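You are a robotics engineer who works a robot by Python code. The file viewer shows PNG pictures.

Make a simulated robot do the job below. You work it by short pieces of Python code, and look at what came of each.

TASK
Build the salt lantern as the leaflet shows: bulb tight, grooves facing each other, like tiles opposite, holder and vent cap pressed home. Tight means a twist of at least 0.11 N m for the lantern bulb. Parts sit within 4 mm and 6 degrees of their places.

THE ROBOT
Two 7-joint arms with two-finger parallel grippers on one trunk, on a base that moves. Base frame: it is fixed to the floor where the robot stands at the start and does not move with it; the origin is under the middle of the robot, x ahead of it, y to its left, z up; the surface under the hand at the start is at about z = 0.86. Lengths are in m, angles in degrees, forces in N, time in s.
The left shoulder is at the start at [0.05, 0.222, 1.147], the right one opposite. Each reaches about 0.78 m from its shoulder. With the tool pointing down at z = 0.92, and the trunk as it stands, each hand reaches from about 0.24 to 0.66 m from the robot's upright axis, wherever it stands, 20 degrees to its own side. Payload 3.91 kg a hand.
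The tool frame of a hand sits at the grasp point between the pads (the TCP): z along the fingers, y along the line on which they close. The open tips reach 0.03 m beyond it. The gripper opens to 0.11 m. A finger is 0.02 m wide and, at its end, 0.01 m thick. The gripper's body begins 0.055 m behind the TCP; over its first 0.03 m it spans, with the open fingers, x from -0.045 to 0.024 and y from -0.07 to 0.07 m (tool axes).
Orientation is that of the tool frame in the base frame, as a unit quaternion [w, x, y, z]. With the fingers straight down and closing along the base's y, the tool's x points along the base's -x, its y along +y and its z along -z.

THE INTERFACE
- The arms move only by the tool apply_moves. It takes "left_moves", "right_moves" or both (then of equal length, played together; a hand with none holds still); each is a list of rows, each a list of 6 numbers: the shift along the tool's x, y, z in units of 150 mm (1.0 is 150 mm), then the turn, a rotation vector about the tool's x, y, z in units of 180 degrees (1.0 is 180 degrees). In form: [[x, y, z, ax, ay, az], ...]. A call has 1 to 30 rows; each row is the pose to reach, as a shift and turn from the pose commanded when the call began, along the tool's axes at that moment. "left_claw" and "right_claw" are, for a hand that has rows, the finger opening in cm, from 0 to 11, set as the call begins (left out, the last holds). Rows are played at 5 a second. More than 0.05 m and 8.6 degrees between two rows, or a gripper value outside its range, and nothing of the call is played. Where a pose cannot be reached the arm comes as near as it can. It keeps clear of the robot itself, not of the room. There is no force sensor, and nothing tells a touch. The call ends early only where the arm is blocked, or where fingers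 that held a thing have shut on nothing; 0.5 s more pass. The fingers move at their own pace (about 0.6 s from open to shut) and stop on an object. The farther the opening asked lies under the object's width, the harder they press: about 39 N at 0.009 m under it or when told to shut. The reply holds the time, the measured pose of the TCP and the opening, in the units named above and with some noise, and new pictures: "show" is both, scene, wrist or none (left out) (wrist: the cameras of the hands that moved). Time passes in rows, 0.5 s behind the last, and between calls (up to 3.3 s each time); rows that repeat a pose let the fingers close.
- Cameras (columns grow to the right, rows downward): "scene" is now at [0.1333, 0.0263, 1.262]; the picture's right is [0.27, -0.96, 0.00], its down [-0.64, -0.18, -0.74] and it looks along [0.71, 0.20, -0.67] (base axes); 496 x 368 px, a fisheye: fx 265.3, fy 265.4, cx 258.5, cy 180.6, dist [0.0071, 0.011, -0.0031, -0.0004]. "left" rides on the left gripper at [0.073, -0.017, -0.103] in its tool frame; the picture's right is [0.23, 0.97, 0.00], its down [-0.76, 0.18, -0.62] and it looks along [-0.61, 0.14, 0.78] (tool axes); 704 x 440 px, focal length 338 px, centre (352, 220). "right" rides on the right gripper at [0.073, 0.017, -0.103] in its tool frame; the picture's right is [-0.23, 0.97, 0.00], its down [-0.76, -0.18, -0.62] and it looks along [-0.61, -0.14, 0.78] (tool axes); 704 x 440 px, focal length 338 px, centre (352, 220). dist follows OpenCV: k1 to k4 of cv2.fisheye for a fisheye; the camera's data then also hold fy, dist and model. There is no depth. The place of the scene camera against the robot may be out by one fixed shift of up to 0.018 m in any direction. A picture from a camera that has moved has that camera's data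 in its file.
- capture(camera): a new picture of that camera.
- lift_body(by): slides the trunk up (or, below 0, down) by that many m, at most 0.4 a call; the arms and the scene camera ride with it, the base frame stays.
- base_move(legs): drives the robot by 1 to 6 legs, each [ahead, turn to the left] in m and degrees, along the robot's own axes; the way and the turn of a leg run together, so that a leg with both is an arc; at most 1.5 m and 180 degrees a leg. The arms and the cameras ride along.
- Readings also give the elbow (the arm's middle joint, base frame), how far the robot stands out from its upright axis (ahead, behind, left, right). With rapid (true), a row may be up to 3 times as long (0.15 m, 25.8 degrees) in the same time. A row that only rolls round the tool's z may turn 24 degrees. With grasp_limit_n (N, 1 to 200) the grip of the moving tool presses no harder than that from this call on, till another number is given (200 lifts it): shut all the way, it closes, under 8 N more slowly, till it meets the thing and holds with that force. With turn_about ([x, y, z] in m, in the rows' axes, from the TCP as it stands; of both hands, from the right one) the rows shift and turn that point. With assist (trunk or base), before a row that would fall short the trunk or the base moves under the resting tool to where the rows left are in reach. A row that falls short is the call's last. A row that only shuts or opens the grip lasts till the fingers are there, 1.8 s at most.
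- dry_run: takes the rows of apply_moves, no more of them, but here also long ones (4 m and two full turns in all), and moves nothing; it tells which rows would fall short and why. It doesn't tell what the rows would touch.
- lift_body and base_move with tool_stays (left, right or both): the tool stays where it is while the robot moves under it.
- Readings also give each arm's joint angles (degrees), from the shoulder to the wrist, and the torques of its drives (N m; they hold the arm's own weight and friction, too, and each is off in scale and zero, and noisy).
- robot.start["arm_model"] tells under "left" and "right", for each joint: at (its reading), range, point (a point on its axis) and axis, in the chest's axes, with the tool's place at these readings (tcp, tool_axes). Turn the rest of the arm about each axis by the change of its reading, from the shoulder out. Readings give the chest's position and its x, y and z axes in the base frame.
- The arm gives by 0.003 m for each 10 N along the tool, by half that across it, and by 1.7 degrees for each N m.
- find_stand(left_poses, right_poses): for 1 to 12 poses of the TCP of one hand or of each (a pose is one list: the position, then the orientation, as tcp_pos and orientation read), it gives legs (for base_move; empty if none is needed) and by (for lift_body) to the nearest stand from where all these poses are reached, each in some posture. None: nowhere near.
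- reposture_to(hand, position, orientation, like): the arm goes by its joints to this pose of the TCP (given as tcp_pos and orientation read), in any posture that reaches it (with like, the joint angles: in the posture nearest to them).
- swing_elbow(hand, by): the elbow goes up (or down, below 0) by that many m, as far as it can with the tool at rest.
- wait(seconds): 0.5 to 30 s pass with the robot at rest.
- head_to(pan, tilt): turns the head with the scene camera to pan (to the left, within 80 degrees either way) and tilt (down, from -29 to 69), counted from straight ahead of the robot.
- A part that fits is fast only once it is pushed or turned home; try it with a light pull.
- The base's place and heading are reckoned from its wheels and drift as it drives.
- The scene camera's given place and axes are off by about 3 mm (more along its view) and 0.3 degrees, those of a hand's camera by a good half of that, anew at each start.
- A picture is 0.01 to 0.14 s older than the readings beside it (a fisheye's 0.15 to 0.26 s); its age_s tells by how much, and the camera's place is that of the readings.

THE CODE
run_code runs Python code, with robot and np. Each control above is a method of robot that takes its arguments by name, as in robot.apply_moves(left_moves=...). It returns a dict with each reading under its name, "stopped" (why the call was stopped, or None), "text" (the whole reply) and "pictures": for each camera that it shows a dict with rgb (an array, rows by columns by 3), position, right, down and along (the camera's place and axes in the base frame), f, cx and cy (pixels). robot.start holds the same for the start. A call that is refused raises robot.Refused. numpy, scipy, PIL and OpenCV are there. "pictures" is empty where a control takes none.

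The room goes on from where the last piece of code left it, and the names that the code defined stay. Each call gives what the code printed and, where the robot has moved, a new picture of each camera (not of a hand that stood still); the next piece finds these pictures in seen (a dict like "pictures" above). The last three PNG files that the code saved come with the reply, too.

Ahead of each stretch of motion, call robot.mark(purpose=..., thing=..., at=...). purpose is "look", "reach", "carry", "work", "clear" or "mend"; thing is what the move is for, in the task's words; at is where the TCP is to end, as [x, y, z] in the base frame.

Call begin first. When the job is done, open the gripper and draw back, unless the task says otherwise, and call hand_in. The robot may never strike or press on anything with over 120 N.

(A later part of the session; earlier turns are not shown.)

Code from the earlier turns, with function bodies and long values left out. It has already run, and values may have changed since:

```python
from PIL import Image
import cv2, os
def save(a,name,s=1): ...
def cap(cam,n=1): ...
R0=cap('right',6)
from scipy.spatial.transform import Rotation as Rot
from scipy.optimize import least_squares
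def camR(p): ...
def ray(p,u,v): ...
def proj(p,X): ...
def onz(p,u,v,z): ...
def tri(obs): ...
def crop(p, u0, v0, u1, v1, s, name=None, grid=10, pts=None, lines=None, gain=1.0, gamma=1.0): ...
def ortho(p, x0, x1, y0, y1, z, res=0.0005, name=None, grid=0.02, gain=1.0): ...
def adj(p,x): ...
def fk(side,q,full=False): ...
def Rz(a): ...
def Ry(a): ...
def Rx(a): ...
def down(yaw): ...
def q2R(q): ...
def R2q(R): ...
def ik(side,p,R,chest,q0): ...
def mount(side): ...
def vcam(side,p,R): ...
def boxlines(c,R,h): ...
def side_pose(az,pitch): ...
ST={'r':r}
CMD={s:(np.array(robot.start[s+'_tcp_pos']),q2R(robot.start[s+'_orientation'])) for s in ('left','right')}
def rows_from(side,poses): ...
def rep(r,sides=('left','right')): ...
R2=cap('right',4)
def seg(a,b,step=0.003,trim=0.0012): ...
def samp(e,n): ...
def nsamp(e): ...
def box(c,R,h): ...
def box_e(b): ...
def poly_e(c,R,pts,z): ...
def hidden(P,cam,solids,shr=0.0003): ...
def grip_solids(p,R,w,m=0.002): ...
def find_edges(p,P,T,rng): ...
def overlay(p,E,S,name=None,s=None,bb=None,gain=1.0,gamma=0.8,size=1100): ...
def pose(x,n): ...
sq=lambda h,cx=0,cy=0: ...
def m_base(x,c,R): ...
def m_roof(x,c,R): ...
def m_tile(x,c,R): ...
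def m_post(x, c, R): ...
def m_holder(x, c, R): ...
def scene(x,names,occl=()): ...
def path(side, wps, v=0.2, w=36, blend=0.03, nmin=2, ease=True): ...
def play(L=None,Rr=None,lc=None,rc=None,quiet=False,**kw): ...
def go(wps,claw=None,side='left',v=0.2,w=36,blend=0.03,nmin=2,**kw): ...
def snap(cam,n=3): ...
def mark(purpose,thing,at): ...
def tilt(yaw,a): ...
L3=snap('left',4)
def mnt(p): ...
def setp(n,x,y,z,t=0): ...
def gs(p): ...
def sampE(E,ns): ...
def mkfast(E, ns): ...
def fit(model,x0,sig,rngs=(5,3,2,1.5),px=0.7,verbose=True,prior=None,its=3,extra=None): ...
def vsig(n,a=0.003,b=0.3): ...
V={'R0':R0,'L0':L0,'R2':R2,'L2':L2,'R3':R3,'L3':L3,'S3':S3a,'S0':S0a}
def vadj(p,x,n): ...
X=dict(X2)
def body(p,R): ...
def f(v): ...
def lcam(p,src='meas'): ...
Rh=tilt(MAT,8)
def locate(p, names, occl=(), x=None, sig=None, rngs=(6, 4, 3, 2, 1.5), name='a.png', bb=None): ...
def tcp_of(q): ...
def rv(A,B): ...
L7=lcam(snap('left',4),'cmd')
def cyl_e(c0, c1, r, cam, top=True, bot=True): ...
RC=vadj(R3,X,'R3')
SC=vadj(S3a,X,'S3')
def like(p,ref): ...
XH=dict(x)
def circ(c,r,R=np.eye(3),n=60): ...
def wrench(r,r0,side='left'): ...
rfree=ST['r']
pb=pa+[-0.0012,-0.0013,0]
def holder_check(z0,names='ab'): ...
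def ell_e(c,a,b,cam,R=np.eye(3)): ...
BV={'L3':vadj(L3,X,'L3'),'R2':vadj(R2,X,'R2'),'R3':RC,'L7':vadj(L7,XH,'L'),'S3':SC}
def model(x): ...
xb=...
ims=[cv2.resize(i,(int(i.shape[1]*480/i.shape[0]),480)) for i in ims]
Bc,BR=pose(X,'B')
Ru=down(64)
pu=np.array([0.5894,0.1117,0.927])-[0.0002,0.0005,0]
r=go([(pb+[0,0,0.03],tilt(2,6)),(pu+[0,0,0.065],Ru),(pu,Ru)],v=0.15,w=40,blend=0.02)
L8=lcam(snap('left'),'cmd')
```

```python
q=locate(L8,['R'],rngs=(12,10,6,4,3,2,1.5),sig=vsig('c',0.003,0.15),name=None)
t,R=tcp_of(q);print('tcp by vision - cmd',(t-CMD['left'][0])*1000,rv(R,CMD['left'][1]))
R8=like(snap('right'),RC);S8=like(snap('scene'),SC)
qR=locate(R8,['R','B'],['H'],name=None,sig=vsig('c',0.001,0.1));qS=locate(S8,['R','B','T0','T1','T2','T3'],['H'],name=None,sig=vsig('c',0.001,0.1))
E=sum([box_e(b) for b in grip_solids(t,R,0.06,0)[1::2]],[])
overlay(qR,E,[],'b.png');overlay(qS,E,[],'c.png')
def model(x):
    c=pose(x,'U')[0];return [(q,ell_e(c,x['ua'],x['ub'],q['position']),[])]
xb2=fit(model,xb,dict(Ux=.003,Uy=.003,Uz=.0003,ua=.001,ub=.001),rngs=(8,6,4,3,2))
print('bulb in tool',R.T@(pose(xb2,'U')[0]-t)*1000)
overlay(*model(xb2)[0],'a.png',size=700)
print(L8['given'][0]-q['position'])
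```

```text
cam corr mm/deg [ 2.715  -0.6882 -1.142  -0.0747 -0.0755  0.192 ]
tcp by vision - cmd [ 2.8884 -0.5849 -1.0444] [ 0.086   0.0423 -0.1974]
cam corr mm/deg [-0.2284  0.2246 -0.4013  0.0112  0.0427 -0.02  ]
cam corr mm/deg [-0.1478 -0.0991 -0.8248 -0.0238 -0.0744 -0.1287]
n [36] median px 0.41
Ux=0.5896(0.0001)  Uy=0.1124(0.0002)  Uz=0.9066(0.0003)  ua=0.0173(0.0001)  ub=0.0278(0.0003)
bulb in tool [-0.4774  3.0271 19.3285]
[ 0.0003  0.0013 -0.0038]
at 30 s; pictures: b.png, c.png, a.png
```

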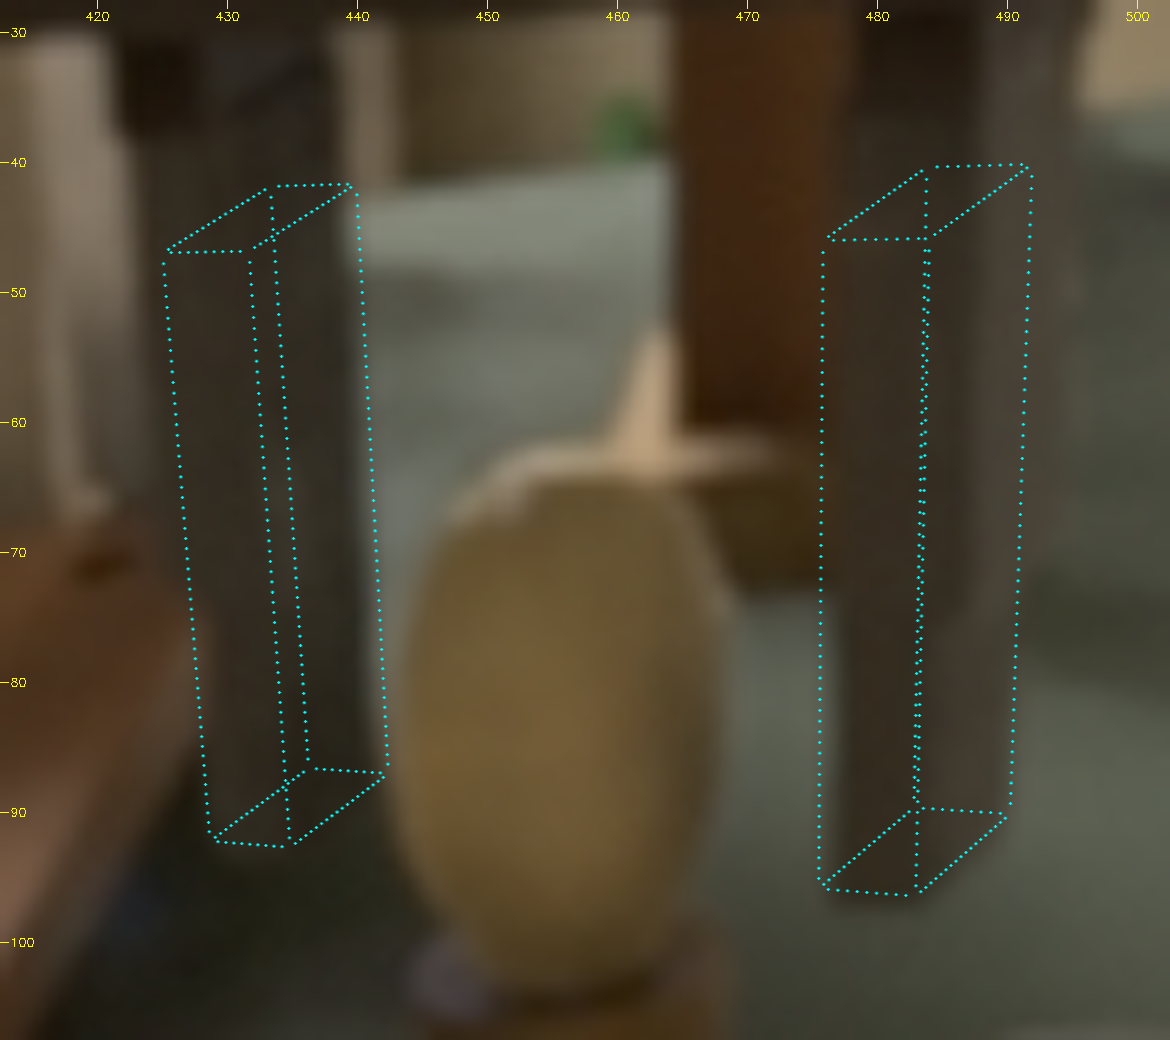

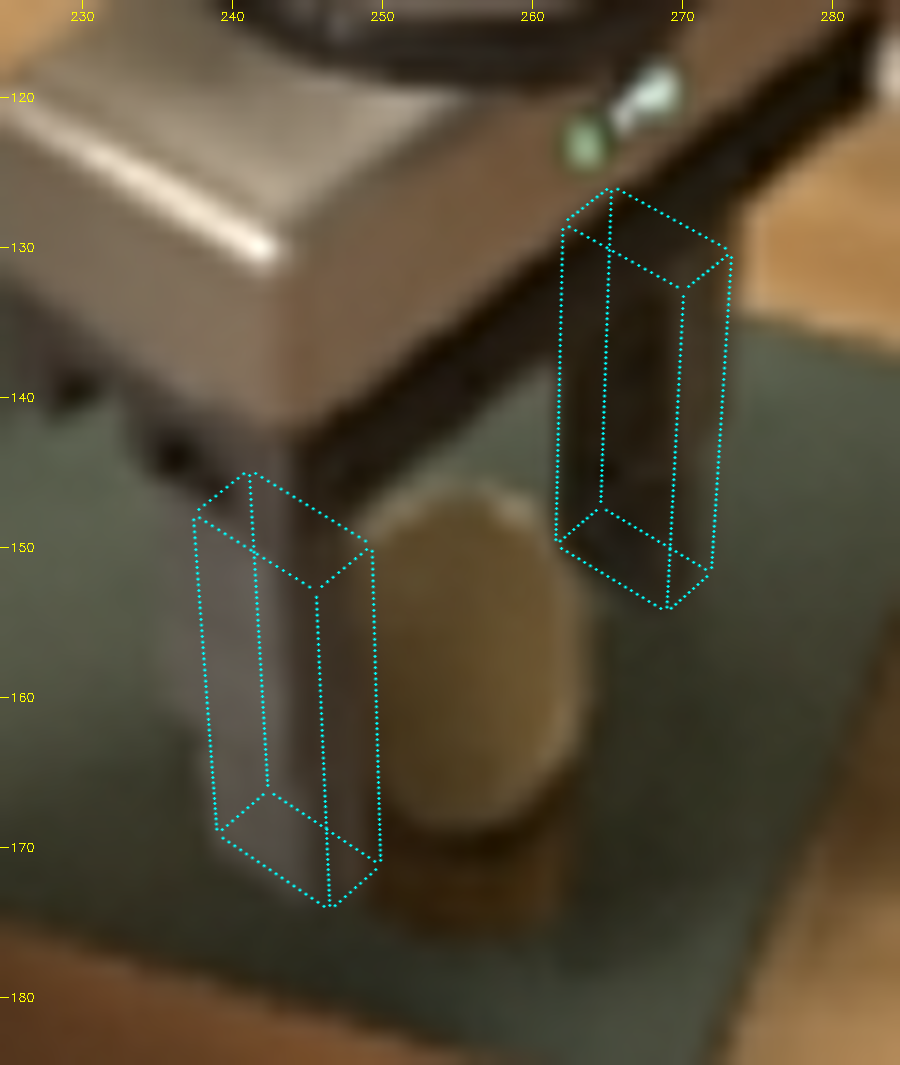

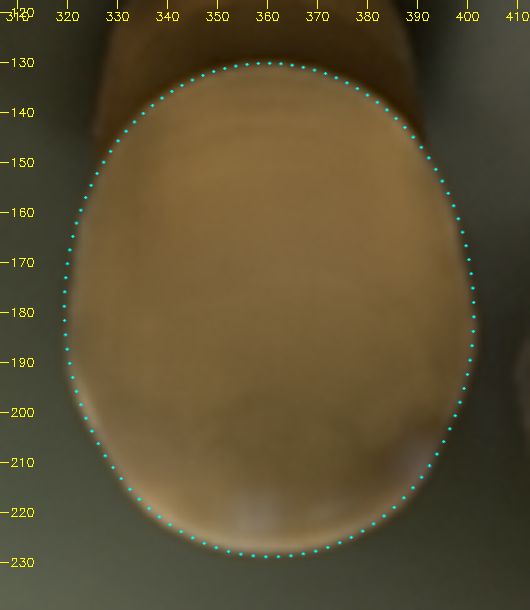

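```python
ERR=[]  # (cmd pos, cmd R, vision - cmd)
ERR.append((CMD['left'][0].copy(),CMD['left'][1].copy(),t-CMD['left'][0]))
pu2=pu+np.r_[(pose(xb2,'U')[0]-t)[:2],0]
r=go([(pu2,Ru)],claw=4.6,quiet=True)
r=play(L=[CMD['left']],lc=0,grasp_limit_n=10)
L9=lcam(snap('left'),'cmd')
q=locate(L9,['R'],rngs=(12,10,6,4,3,2,1.5),sig=vsig('c',0.003,0.15),name=None)
t,R=tcp_of(q);print('tcp by vision - cmd',(t-CMD['left'][0])*1000,rv(R,CMD['left'][1]))
xb3=fit(model,xb2,dict(Ux=.003,Uy=.003,Uz=.0003),rngs=(8,6,4,3,2))
print('bulb in tool',R.T@(pose(xb3,'U')[0]-t)*1000)
# right camera mount from its finger tips
a=crop(R0,205,155,260,225,12,gamma=0.7);b=crop(R0,460,98,510,168,12,gamma=0.7);Image.fromarray(np.hstack([a,b])).save('a.png')
for k in ('R0','R2','R3'):
    t_,M=mnt(vadj(V[k],X,k));print(t_,rv(M,mount('right')[1]))
```

```text
t 32.5 stopped None chest [0.1195, 0.0002, 1.2165]
left [0.588  0.1119 0.9272] err mm [ 1.3 -1.1  0.2] deg [0.04 0.16 0.27] w 0.032 
   q [75.8, 29.4, -88.8, 89.2, 77.7, -84.2, 124.6] tau [11.57, 0.04, 7.77, 1.28, 0.06, 0.01, -0.07]
cam corr mm/deg [ 2.6203 -2.2895 -0.0345 -0.1094  0.1204 -0.0223]
tcp by vision - cmd [ 2.4038 -2.0347  0.1095] [0.1247 0.0538 0.0922]
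n [36] median px 0.34
Ux=0.5892(0.0001)  Uy=0.1122(0.0002)  Uz=0.9065(0.0002)
bulb in tool [-1.1073  0.3887 20.5745]
[ 0.0714  0.0193 -0.1008] [ 0.0163  0.0963 -0.0385]
[ 0.0688  0.0199 -0.0998] [0.1219 0.076  0.0832]
[ 0.0688  0.0188 -0.1025] [-0.0018  0.0505 -0.0238]
at 33 s; pictures: scene, left, a.png
```

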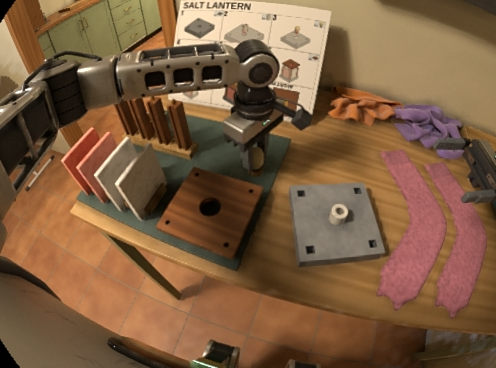

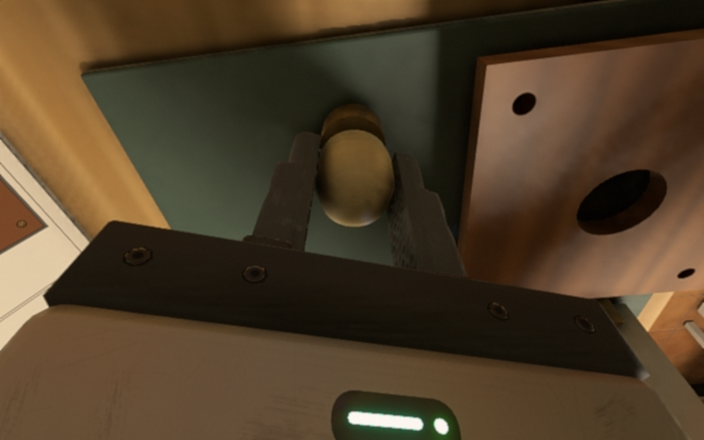

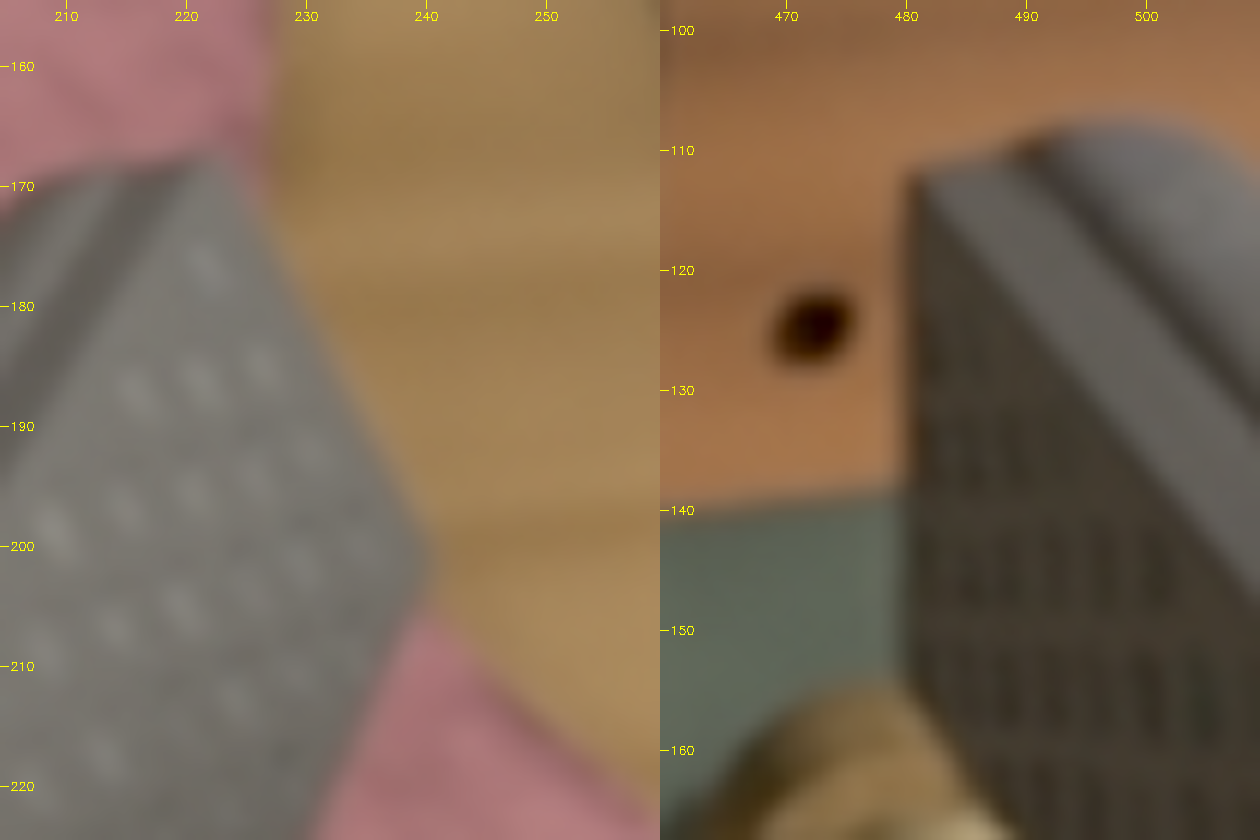

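```python
ERR.append((CMD['left'][0].copy(),CMD['left'][1].copy(),t-CMD['left'][0]))
MR=Rot.from_matrix([mnt(vadj(V[k],X,k))[1] for k in ('R0','R2','R3')]).mean().as_matrix()
uv=np.array([(222.7,167.3),(240.5,200.8),(480,111.7),(479.7,154)])
def f(v):
    c=dict(position=v[:3],right=MR[:,0],down=MR[:,1],along=MR[:,2],f=338.1,cx=352,cy=220);h=v[3]
    return (proj(c,np.array([(h,-.055,.03),(-h,-.055,.03),(h,.055,.03),(-h,.055,.03)]))-uv).ravel()
s=least_squares(f,[0.073,0.017,-0.103,0.01]);print(s.x,s.fun);TR=s.x[:3]
def rcam(p,src='cmd'):
    t,R=p[src]['right'];q=dict(p);q['position']=t+R@TR;q['right'],q['down'],q['along']=(R@MR).T;return q
def rtcp_of(q):
    R=camR(q)@MR.T;return q['position']-R@TR,R
t_,R_=rtcp_of(qR);print('right tcp by vision - cmd',(t_-CMD['right'][0])*1000,rv(R_,CMD['right'][1]))
Rs=side_pose(X['Bt']+90,24);ps=Bc+BR@[0,-0.067,0]-Rs@[-0.0095,0,0.03]
Rs0=side_pose(X['Bt']+90,14);ps0=ps+BR@[0,-0.012,0.018]
print(ps,ps0,ps+Rs@[-0.045,0,-0.055],ps0+Rs0@[-0.045,0,-0.055])
pv=np.array([X['Hx'],X['Hy'],0.9121+0.061+0.008])-[0.0025,0,0]
mark('carry','bulb',pv-[0,0,0.015])
Lp=path('left',[(pu2+[0,0,0.065],Ru),(pv+[0,0,0.02],Ru),(pv,Ru)],v=0.14,blend=0.02)
Rp_=path('right',[(ps0,Rs0)],v=0.08)
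r=play(L=Lp,Rr=Rp_,rc=8)
L10=lcam(snap('left',4),'cmd');R10=rcam(snap('right',4));S10=like(snap('scene',4),qS)
crop(L10,290,70,420,240,6,'a.png',gamma=0.7);crop(R10,270,0,430,130,7,'b.png',gamma=0.7)
```

```text
[ 0.0688  0.017  -0.1007  0.0093] [-0.0997 -0.0255  0.1749  0.3735 -0.0938  0.0629  0.0408 -0.3809]
right tcp by vision - cmd [ 2.5138 -1.7321  0.0448] [ 0.106  -0.264  -0.3287]
[ 0.5267 -0.1498  0.9084] [ 0.5301 -0.1613  0.9264] [ 0.5463 -0.2155  0.8896] [ 0.5485 -0.2229  0.896 ]
t 35.5 stopped None chest [0.1188, -0.0007, 1.2166]
left [ 0.4974 -0.0615  0.9817] err mm [-0.7  1.7  0.6] deg [0.1  0.06 0.27] w 0.032 
   q [80.7, 4.3, -88.1, 91.5, 80.8, -91.6, 151.3] tau [10.37, -2.08, 7.84, 1.07, 0.0, 0.06, -0.04]
right [ 0.5322 -0.1597  0.9275] err mm [2.1 1.6 1.1] deg [0.05 0.1  0.13] w 0.0801 
   q [53.1, 48.5, -78.8, 72.7, -28.4, 76.7, -110.8] tau [10.98, 4.82, 5.15, 2.66, 0.9, 0.46, 0.06]
at 36 s; pictures: scene, right, left, a.png, b.png
```

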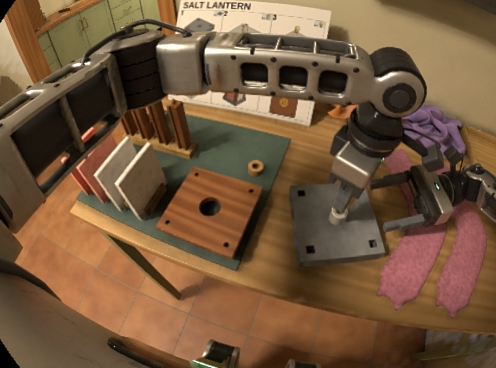

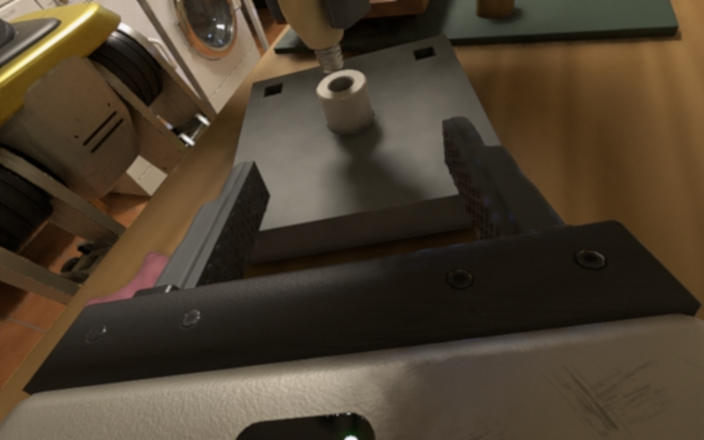

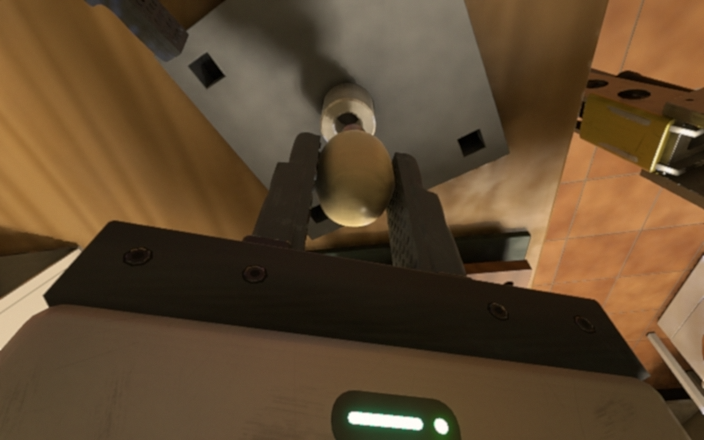

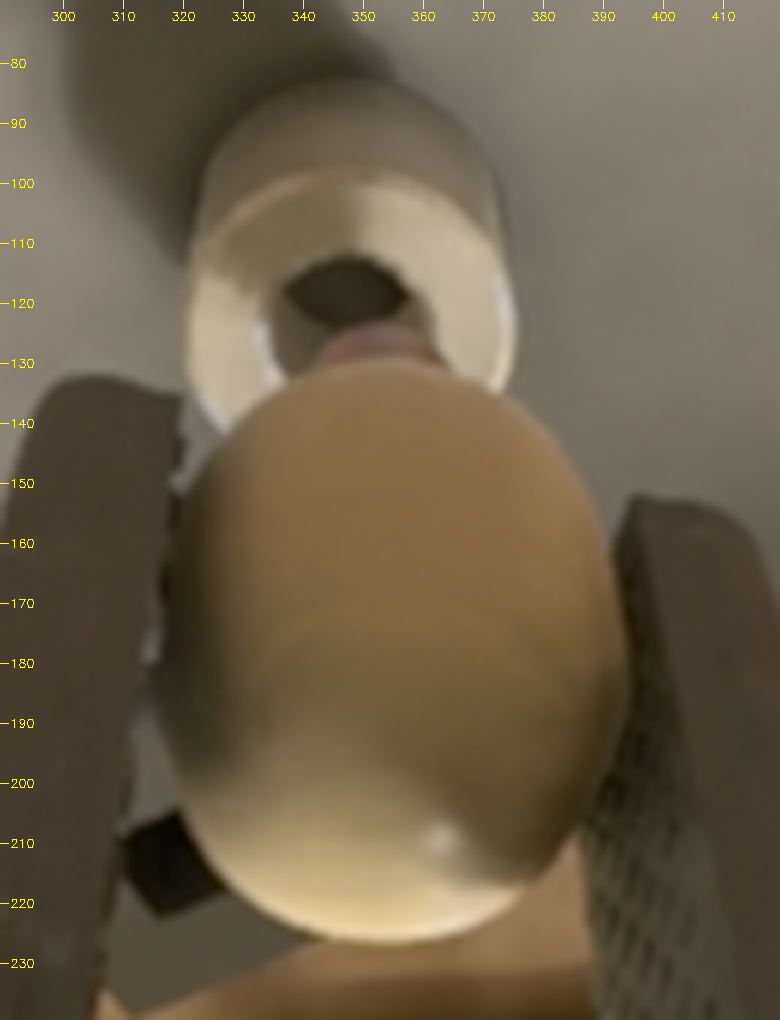

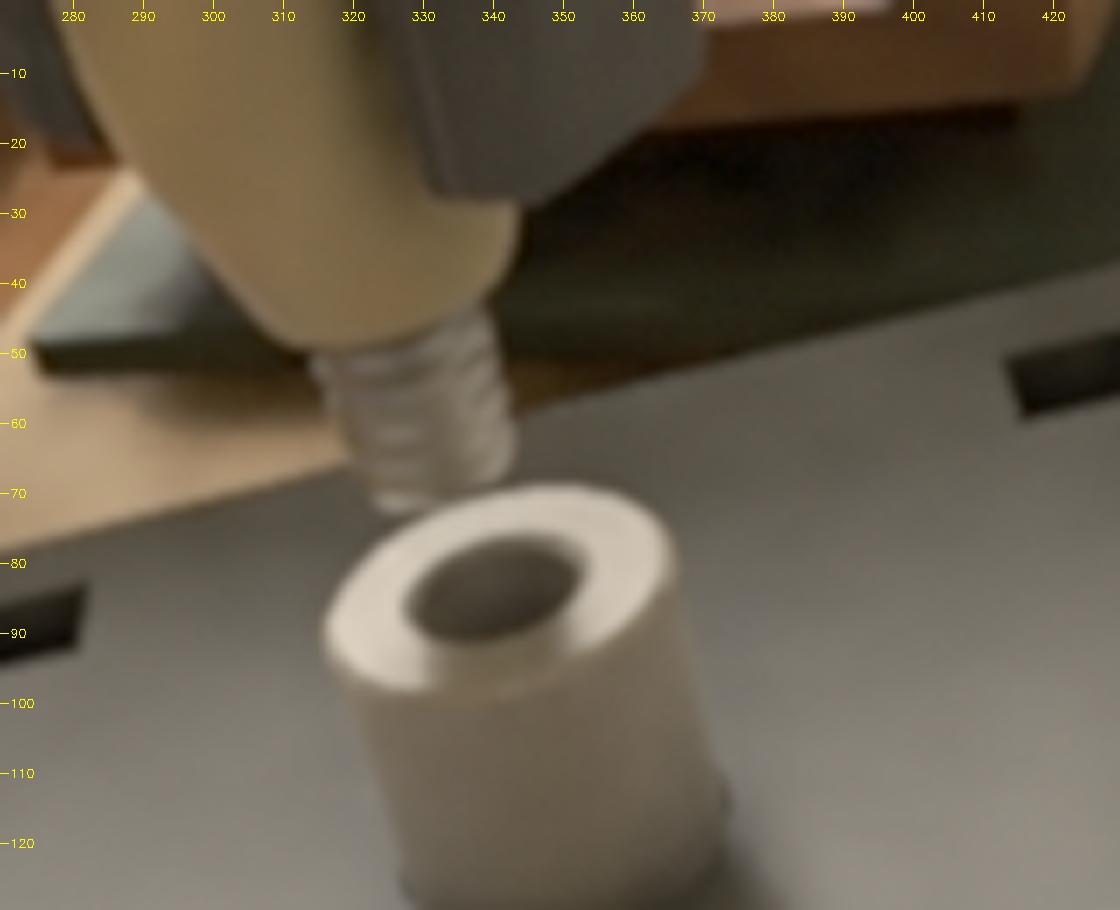

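```python
qL=locate(L10,['B','H'],rngs=(10,6,4,3,2,1.5),sig=vsig('c',0.003,0.15),name=None)
t,R=tcp_of(qL);print('tcp by vision - cmd',(t-CMD['left'][0])*1000,rv(R,CMD['left'][1]))
qR=locate(R10,['B','H'],rngs=(10,6,4,3,2,1.5),sig=vsig('c',0.003,0.2),name=None)
t_,R_=rtcp_of(qR);print('right tcp by vision - cmd',(t_-CMD['right'][0])*1000,rv(R_,CMD['right'][1]))
G=grip_solids(t,R,0.032,0.001)+grip_solids(t_,R_,0.08,0.002)
def model(x):
    c,Rb=pose(x,'U');out=[];E0,S0_=scene(x,['B','H'])
    for k,p in (('L',qL),('R',qR)):
        p=vadj(p,x,k)
        e,s=cyl_e(c,c+Rb[:,2]*x['sl'],x['sr'],p['position']);e=e
        g=c+Rb[:,2]*0.0405
        _,sb=cyl_e(g-Rb[:,2]*0.023,g+Rb[:,2]*0.02,0.0095,p['position']);_,sb2=cyl_e(g-Rb[:,2]*0.012,g+Rb[:,2]*0.012,0.015,p['position'])
        if k=='L': e=e[3:]+ell_e(g,xb2['ua'],xb2['ub'],p['position'],Rb)
        out.append((p,E0+e,S0_+s+sb+sb2+G))
    return out
c=t+R@[-0.0011,0.0004,0.061]
x=dict(X,Ux=c[0],Uy=c[1],Uz=c[2],sl=0.014,sr=0.0068)
x=fit(model,x,dict(Ux=.002,Uy=.002,Uz=.002,Ua=2,Ub=2,sl=.002,sr=.001,**vsig('L',0.001,0.1),**vsig('R',0.001,0.1)),rngs=(4,3,2,1.5))
M=model(x);overlay(*M[0],'a.png',bb=[170,30,520,240]);overlay(*M[1],'b.png',bb=[240,20,470,150])
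print('stem - bore',(pose(x,'U')[0]-pose(X,'H')[0])*1000,'tcp - bore',(tcp_of(M[0][0])[0]-pose(X,'H')[0])*1000)
```

```text
cam corr mm/deg [-0.2595  1.3419  1.1892  0.0289  0.0466 -0.0249]
tcp by vision - cmd [-0.3708  1.3122  1.1521] [-0.0234  0.0269  0.0485]
cam corr mm/deg [ 4.0654  0.2873 -0.4094  0.0433 -0.1838  0.0116]
right tcp by vision - cmd [ 3.6902  0.268  -0.2611] [0.0271 0.1642 0.09  ]
n [179, 207] median px 0.30
Ux=0.4979(0.0001)  Uy=-0.0607(0.0002)  Uz=0.9220(0.0002)  Ua=0.5516(0.3348)  Ub=0.0068(0.2668)  sl=0.0129(0.0002)  sr=0.0069(0.0001)
stem - bore [-2.6975  2.5271  9.8802] tcp - bore [-2.856   1.3309 70.2253]
at 36 s; pictures: a.png, b.png
```

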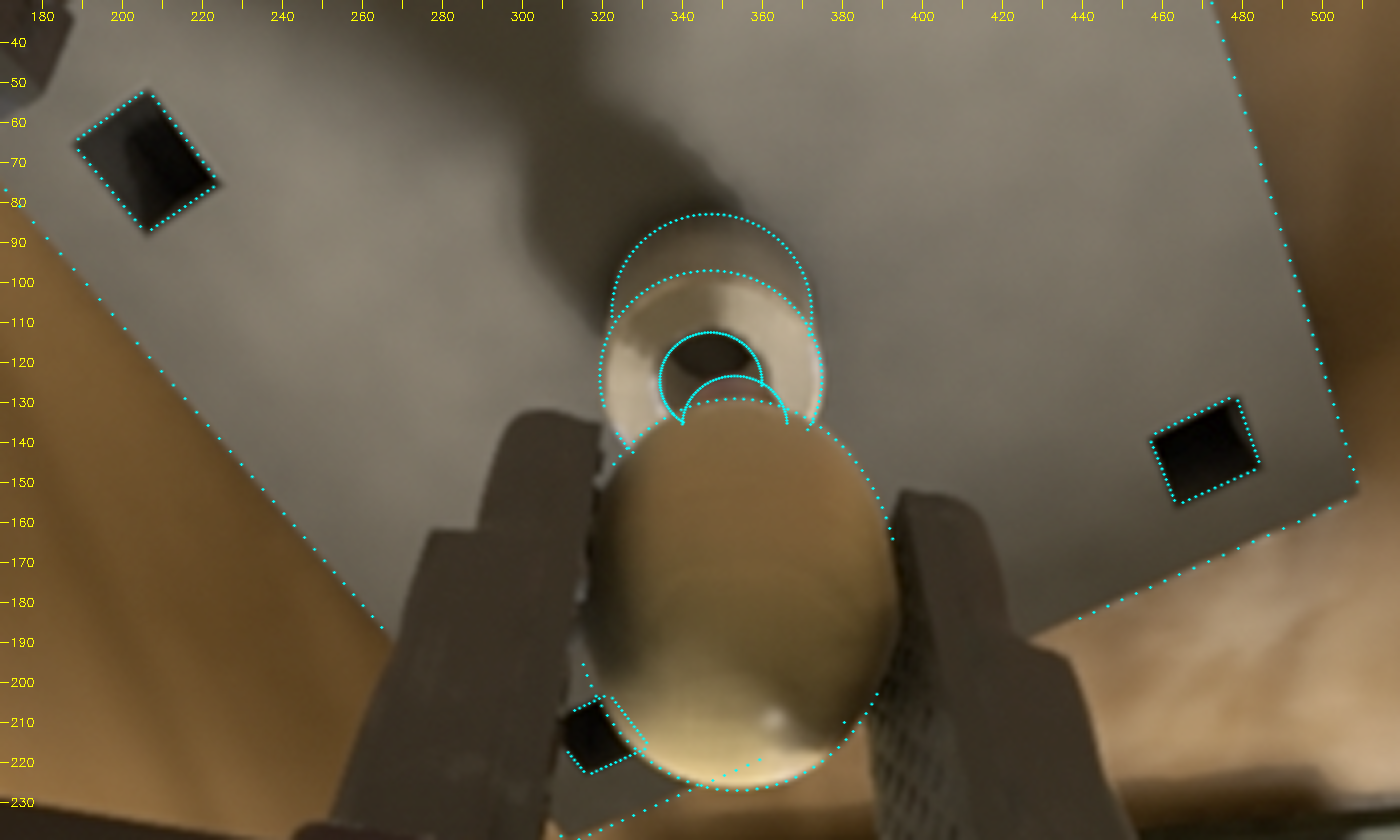

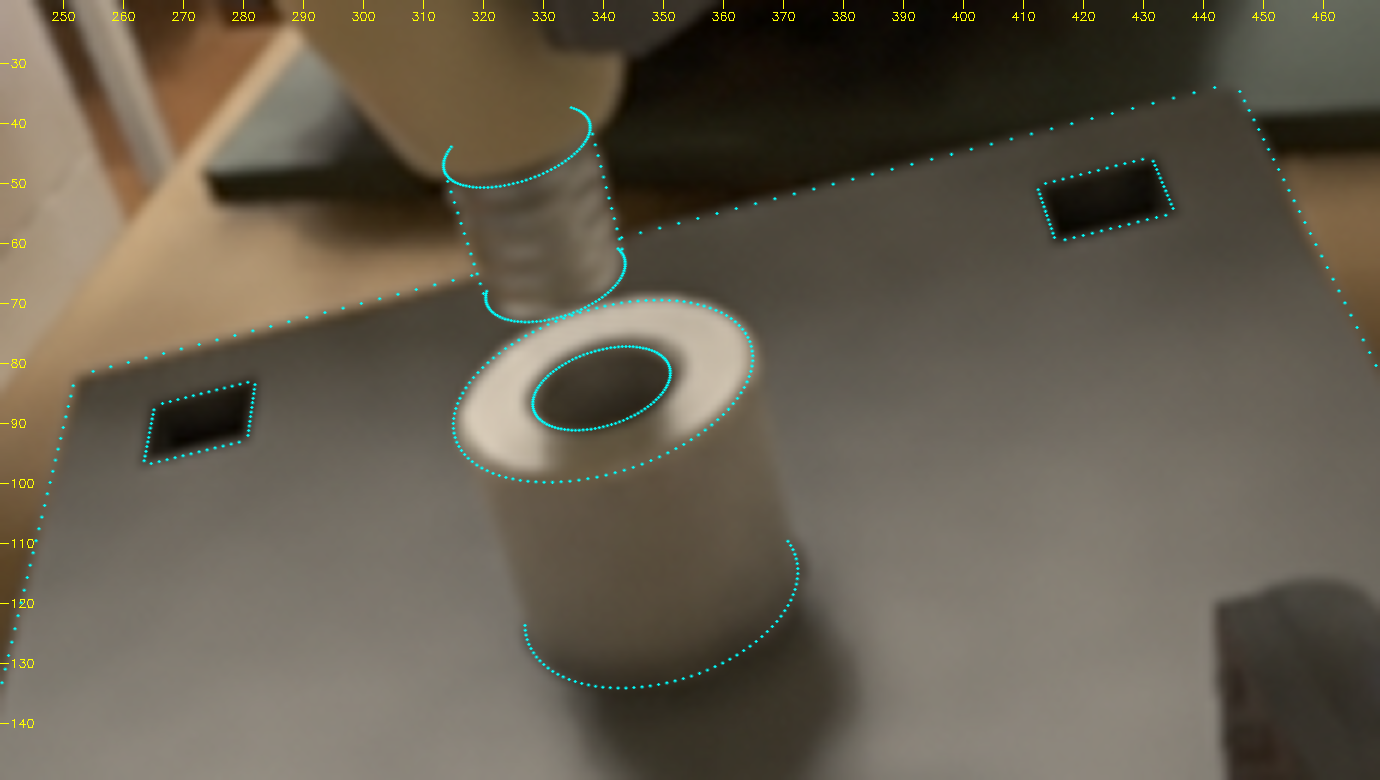

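```python
ERR.append((CMD['left'][0].copy(),CMD['left'][1].copy(),t-CMD['left'][0]))
XU=dict(x);rfree=ST['r']
pv2=pv+[0.0027,-0.0025,-0.007]
ps1=ps-[0.003,0,0.002]
Lp=path('left',[(pv2,Ru)],v=0.02);Rp_=path('right',[(ps1+[0,0,0.007],Rs),(ps1,Rs)],v=0.03,w=20,blend=0.002)
r=play(L=Lp,Rr=Rp_)
print('right force',wrench(r,rfree,'right'))
def bulb_check(full=True):
    L=lcam(snap('left'),'meas');R_=rcam(snap('right'),'meas')
    qL=locate(L,['B','H'],rngs=(10,6,4,3,2,1.5),sig=vsig('c',0.003,0.25),name=None)
    t,R=tcp_of(qL);print('tcp by vision - cmd',(t-CMD['left'][0])*1000,rv(R,CMD['left'][1]))
    qR=locate(R_,['B','H'],rngs=(10,6,4,3,2,1.5),sig=vsig('c',0.003,0.3),name=None)
    t_,R_=rtcp_of(qR);print('right tcp by vision - cmd',(t_-CMD['right'][0])*1000,rv(R_,CMD['right'][1]))
    G=grip_solids(t,R,0.032,0.001)+grip_solids(t_,R_,0.08,0.002)
    def model(x):
        c,Rb=pose(x,'U');out=[];E0,S0_=scene(x,['B','H'])
        for k,p in (('L',qL),('R',qR)):
            p=vadj(p,x,k)
            e,s=cyl_e(c,c+Rb[:,2]*x['sl'],x['sr'],p['position'])
            g=c+Rb[:,2]*0.0405
            _,sb=cyl_e(g-Rb[:,2]*0.023,g+Rb[:,2]*0.02,0.0095,p['position']);_,sb2=cyl_e(g-Rb[:,2]*0.012,g+Rb[:,2]*0.012,0.015,p['position'])
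            if k=='L': e=e[3:]+ell_e(g,xb2['ua'],xb2['ub'],p['position'],Rb)
            out.append((p,E0+e,S0_+s+sb+sb2+G))
        return out
    c=t+R@[-0.0011,0.0004,0.0603]
    x=dict(X,Ux=c[0],Uy=c[1],Uz=c[2],sl=0.0129,sr=0.0069)
    x=fit(model,x,dict(Ux=.001,Uy=.001,Uz=.001,Ua=1,Ub=1,**vsig('L',0.001,0.1),**vsig('R',0.001,0.1)),rngs=(4,3,2,1.5))
    M=model(x);overlay(*M[0],'a.png',bb=[130,0,580,260],size=700);overlay(*M[1],'b.png',bb=[220,0,470,130],size=700)
    print('stem - bore',(pose(x,'U')[0]-pose(X,'H')[0])*1000,'tcp - bore',(tcp_of(M[0][0])[0]-pose(X,'H')[0])*1000)
    return x,M
x,M=bulb_check()
```

```text
t 37.3 stopped None chest [0.1173, 0.0004, 1.2153]
left [ 0.5001 -0.0654  0.9733] err mm [-0.7  0.3 -0.8] deg [0.1  0.06 0.27] w 0.032 
   q [79.8, 3.5, -88.7, 89.9, 79.9, -90.7, 150.5] tau [10.6, -0.9, 8.09, 1.06, 0.07, -0.01, -0.07]
right [ 0.5262 -0.1468  0.9113] err mm [2.5 3.  4.9] deg [0.66 0.14 0.14] w 0.0801 
   q [55.3, 49.5, -81.7, 78.9, -36.5, 68.8, -105.7] tau [6.91, 4.18, 2.45, 0.68, -1.0, -0.16, -0.07]
right force [  1.59   0.18 -10.94  -0.12  -0.07   0.26]
cam corr mm/deg [ 0.3814 -0.0799  0.3681  0.0384 -0.0526  0.0394]
tcp by vision - cmd [-0.2234  0.127  -0.4825] [0.0559 0.053  0.2023]
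cam corr mm/deg [ 0.2163 -0.9551 -0.1102  0.0297  0.1545  0.112 ]
right tcp by vision - cmd [3.0846 2.2118 4.78  ] [ 0.6663  0.0554 -0.0318]
n [161, 159] median px 0.30
Ux=0.5003(0.0002)  Uy=-0.0644(0.0002)  Uz=0.9128(0.0002)  Ua=0.1511(0.2886)  Ub=0.4122(0.2899)
stem - bore [-0.2825 -1.2245  0.7108] tcp - bore [-0.0157 -2.5692 61.6705]
at 37 s; pictures: scene, right, left, a.png, b.png
```

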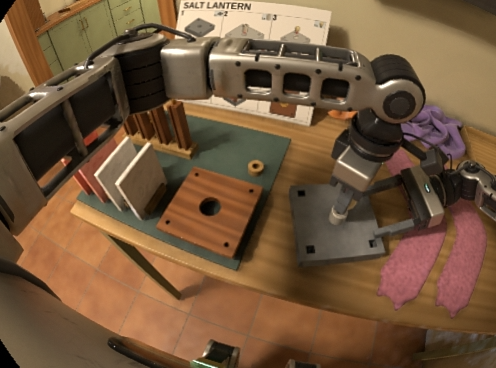

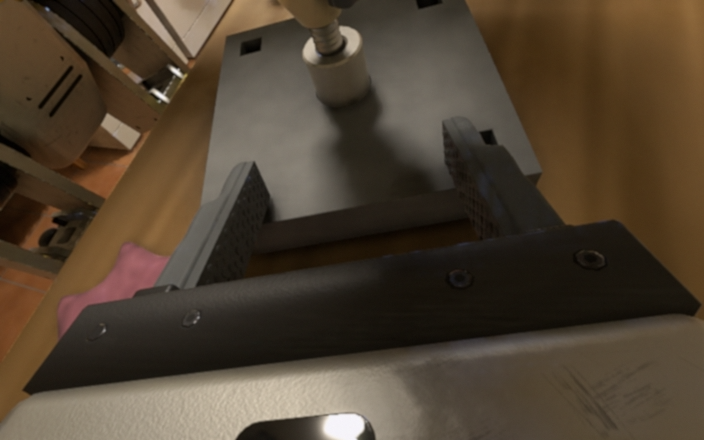

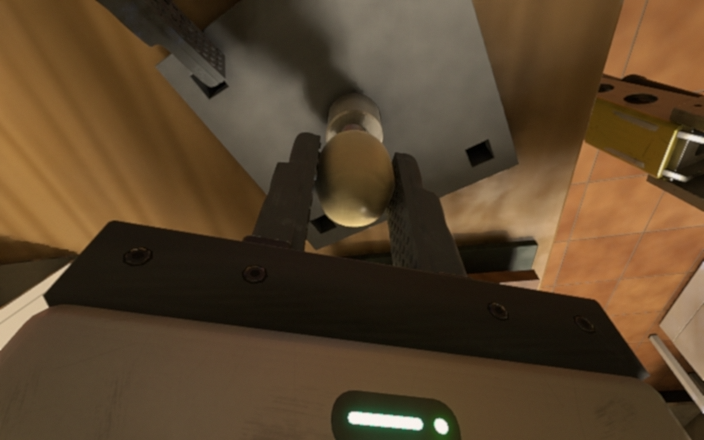

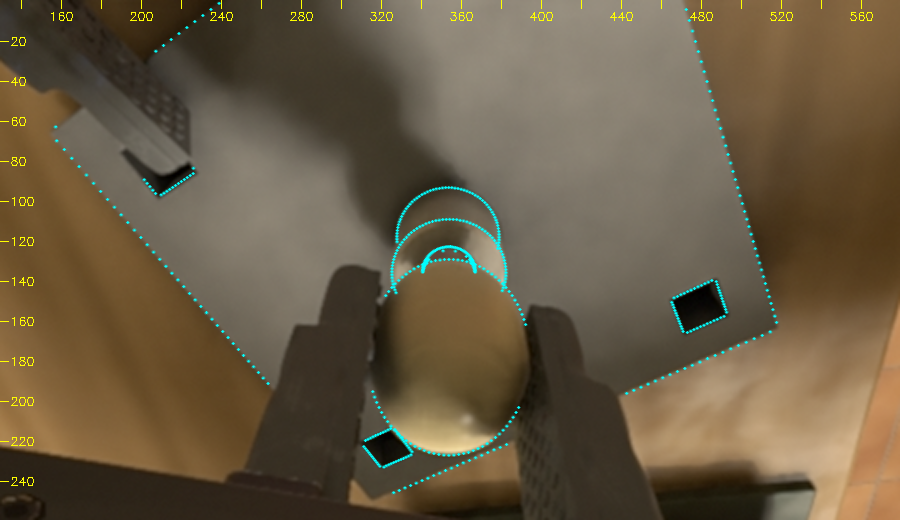

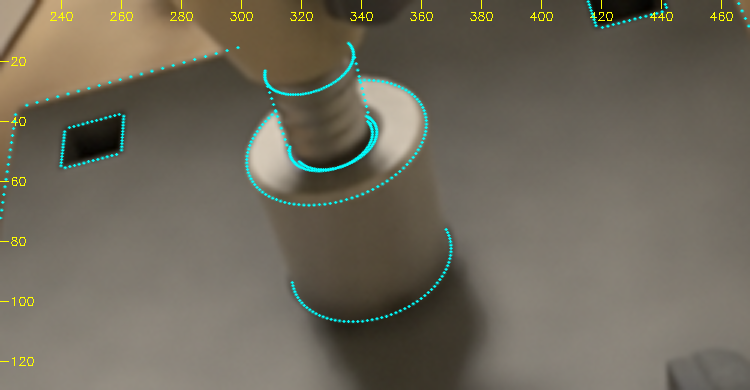

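```python
rfree=ST['r']
pv3=pv2+[0.0003,0.0011,0]
mark('work','bulb',pv3-[0,0,0.013])
r=go([(pv3,Ru),(pv3-[0,0,0.0085],Ru)],v=0.015,blend=0.0003)
print('force',wrench(r,rfree))
x,M=bulb_check()
```

```text
t 38.6 stopped None chest [0.1171, 0.0005, 1.2152]
left [ 0.5008 -0.062   0.9663] err mm [-0.3  2.6  0.7] deg [0.29 0.18 0.27] w 0.032 
   q [79.1, 3.7, -89.2, 89.6, 79.4, -90.3, 150.1] tau [10.14, -1.88, 7.59, 0.47, -0.31, 0.35, -0.13]
force [ 1.94 -2.57 -3.07  0.15 -0.03 -0.06]
cam corr mm/deg [-0.1637 -1.4696  0.3959  0.022  -0.1543  0.0168]
tcp by vision - cmd [-0.1356  1.0165  1.0642] [0.2453 0.0797 0.1565]
cam corr mm/deg [-0.2233 -1.5467 -0.1514  0.0613  0.337   0.0108]
right tcp by vision - cmd [2.9033 1.752  4.6916] [ 0.8337 -0.0153 -0.0528]
n [149, 145] median px 0.27
Ux=0.5008(0.0003)  Uy=-0.0624(0.0003)  Uz=0.9067(0.0003)  Ua=0.8597(0.4867)  Ub=0.0987(0.4601)
stem - bore [ 0.1754  0.7775 -5.4155] tcp - bore [ 0.3495 -0.495  54.6799]
at 39 s; pictures: scene, left, a.png, b.png
```

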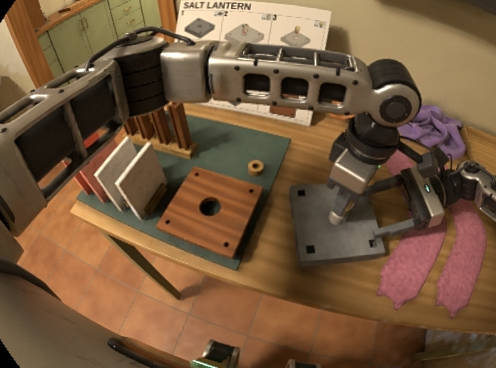

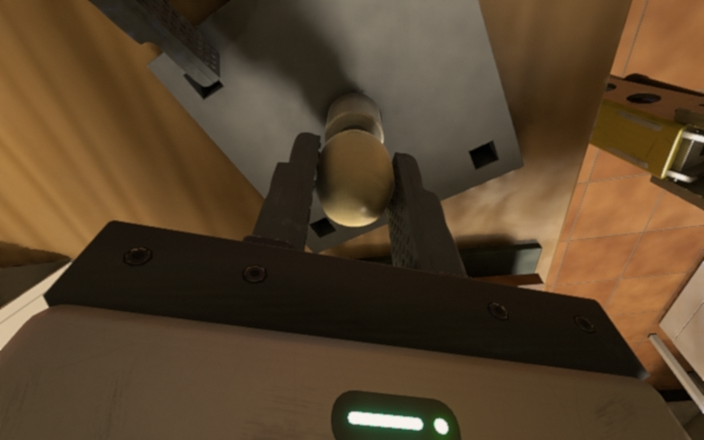

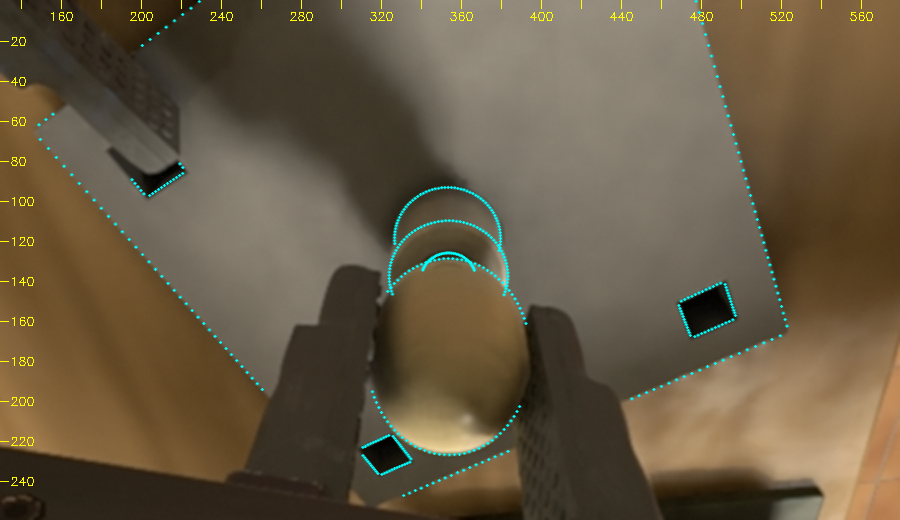

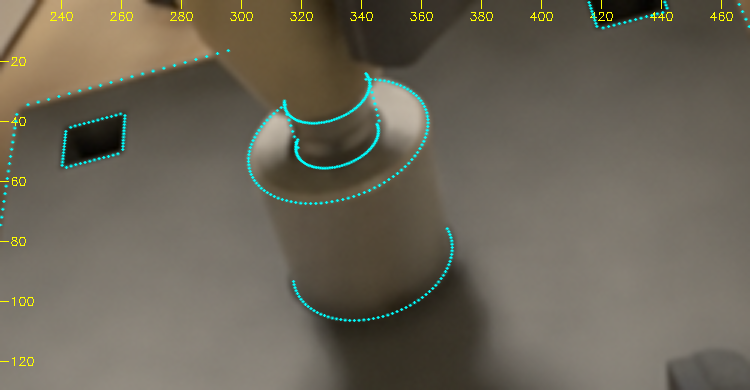

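```python
bo=np.array([-0.0011,0.0004,0])
axis=CMD['left'][0]+Ru@bo
def screw(y0,y1,z0,z1,w=70,bo=bo,**kw):
    n=int(np.ceil(abs(y1-y0)/20));W=[]
    for k in range(1,n+1):
        R=down(y0+(y1-y0)*k/n);p=np.r_[axis[:2],z0+(z1-z0)*k/n]-R@bo;W.append((p,R))
    return go(W,w=w,blend=0.0,**kw)
z0=CMD['left'][0][2]
r=screw(64,-96,z0-0.0008,z0-0.0022)
print('force',wrench(r,rfree))
x,M=bulb_check()
```

```text
t 41.8 stopped None chest [0.118, -0.0002, 1.2185]
left [ 0.5003 -0.0631  0.9646] err mm [-0.6 -0.8  1.2] deg [ 0.01  0.16 -0.32] w 0.032 
   q [84.3, 3.9, -95.6, 90.0, 84.4, -83.9, -9.6] tau [9.73, 1.07, 5.82, 0.33, 0.03, -0.49, -0.13]
force [ 1.26  3.31 -5.03 -0.14  0.22 -0.05]
cam corr mm/deg [ 0.845   1.2496  0.996   0.0765 -0.0889  0.2176]
tcp by vision - cmd [0.018  0.5673 2.0975] [ 0.0924  0.1058 -0.5493]
cam corr mm/deg [ 0.2695 -1.8814 -0.5366  0.1521  0.2355  0.0382]
right tcp by vision - cmd [3.178  1.3431 4.4507] [ 0.905   0.1038 -0.0497]
n [142, 139] median px 0.27
Ux=0.5010(0.0003)  Uy=-0.0631(0.0004)  Uz=0.9057(0.0002)  Ua=-0.8158(0.6651)  Ub=-0.1378(0.4462)
stem - bore [ 0.444   0.0503 -6.4398] tcp - bore [ 0.3515  1.4845 53.479 ]
at 42 s; pictures: scene, left, a.png, b.png
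```

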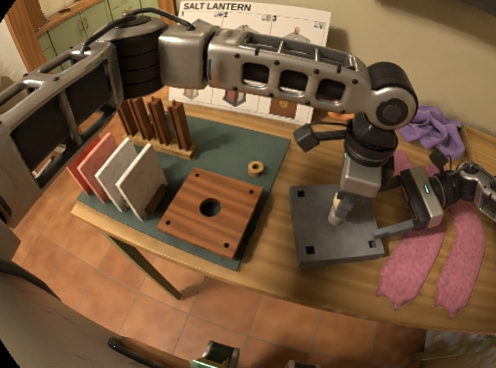

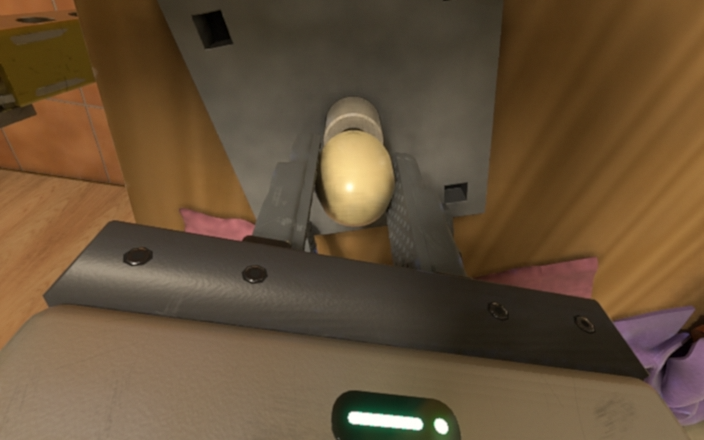

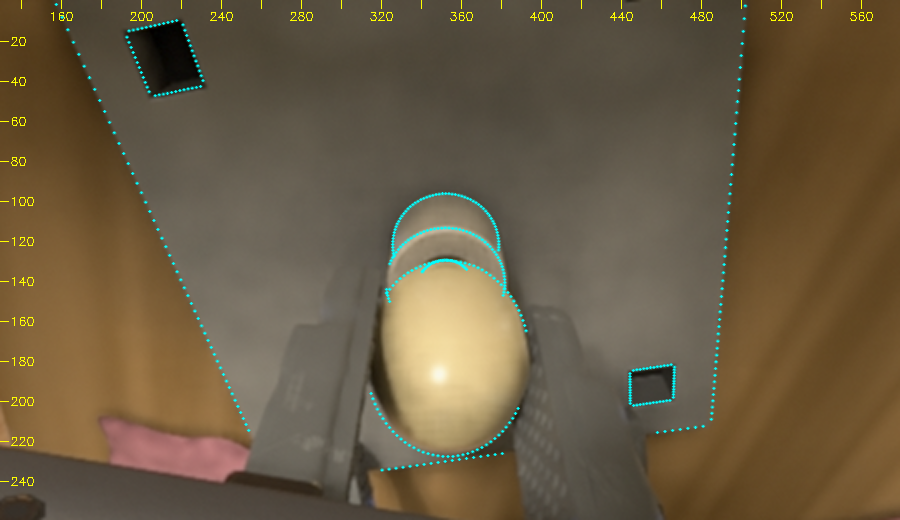

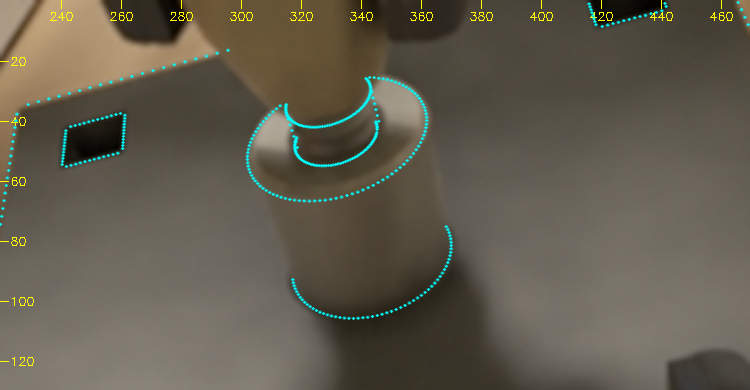

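```python
z0=CMD['left'][0][2]
r=screw(-96,-250,z0,z0-0.0010)
print('force',wrench(r,rfree))
x,M=bulb_check()
```

```text
t 44.7 stopped None chest [0.1182, 0.0003, 1.2157]
left [ 0.5009 -0.0642  0.9637] err mm [-1.1  0.1  1.3] deg [-0.28  0.2  -0.3 ] w 0.032 
   q [86.6, 3.4, -98.2, 89.6, 86.9, -81.4, -163.5] tau [9.6, 0.26, 6.28, 0.66, 0.0, 0.01, -0.12]
force [ 1.14  0.86 -5.35 -0.17  0.15 -0.04]
cam corr mm/deg [ 1.4782  0.769   0.3578  0.02   -0.0961 -0.0134]
tcp by vision - cmd [0.6062 0.9891 1.6295] [-0.253   0.1159 -0.3522]
cam corr mm/deg [ 0.0256 -1.7214 -0.2003  0.0756  0.294   0.0367]
right tcp by vision - cmd [3.0649 1.6865 4.6772] [ 0.8368  0.0365 -0.0589]
n [131, 128] median px 0.27
Ux=0.5008(0.0003)  Uy=-0.0624(0.0004)  Uz=0.9032(0.0003)  Ua=-0.2866(0.4691)  Ub=0.9484(0.4713)
stem - bore [ 0.1619  0.8018 -8.9414] tcp - bore [ 1.9214 -0.227  51.9934]
at 45 s; pictures: scene, left, a.png, b.png
```

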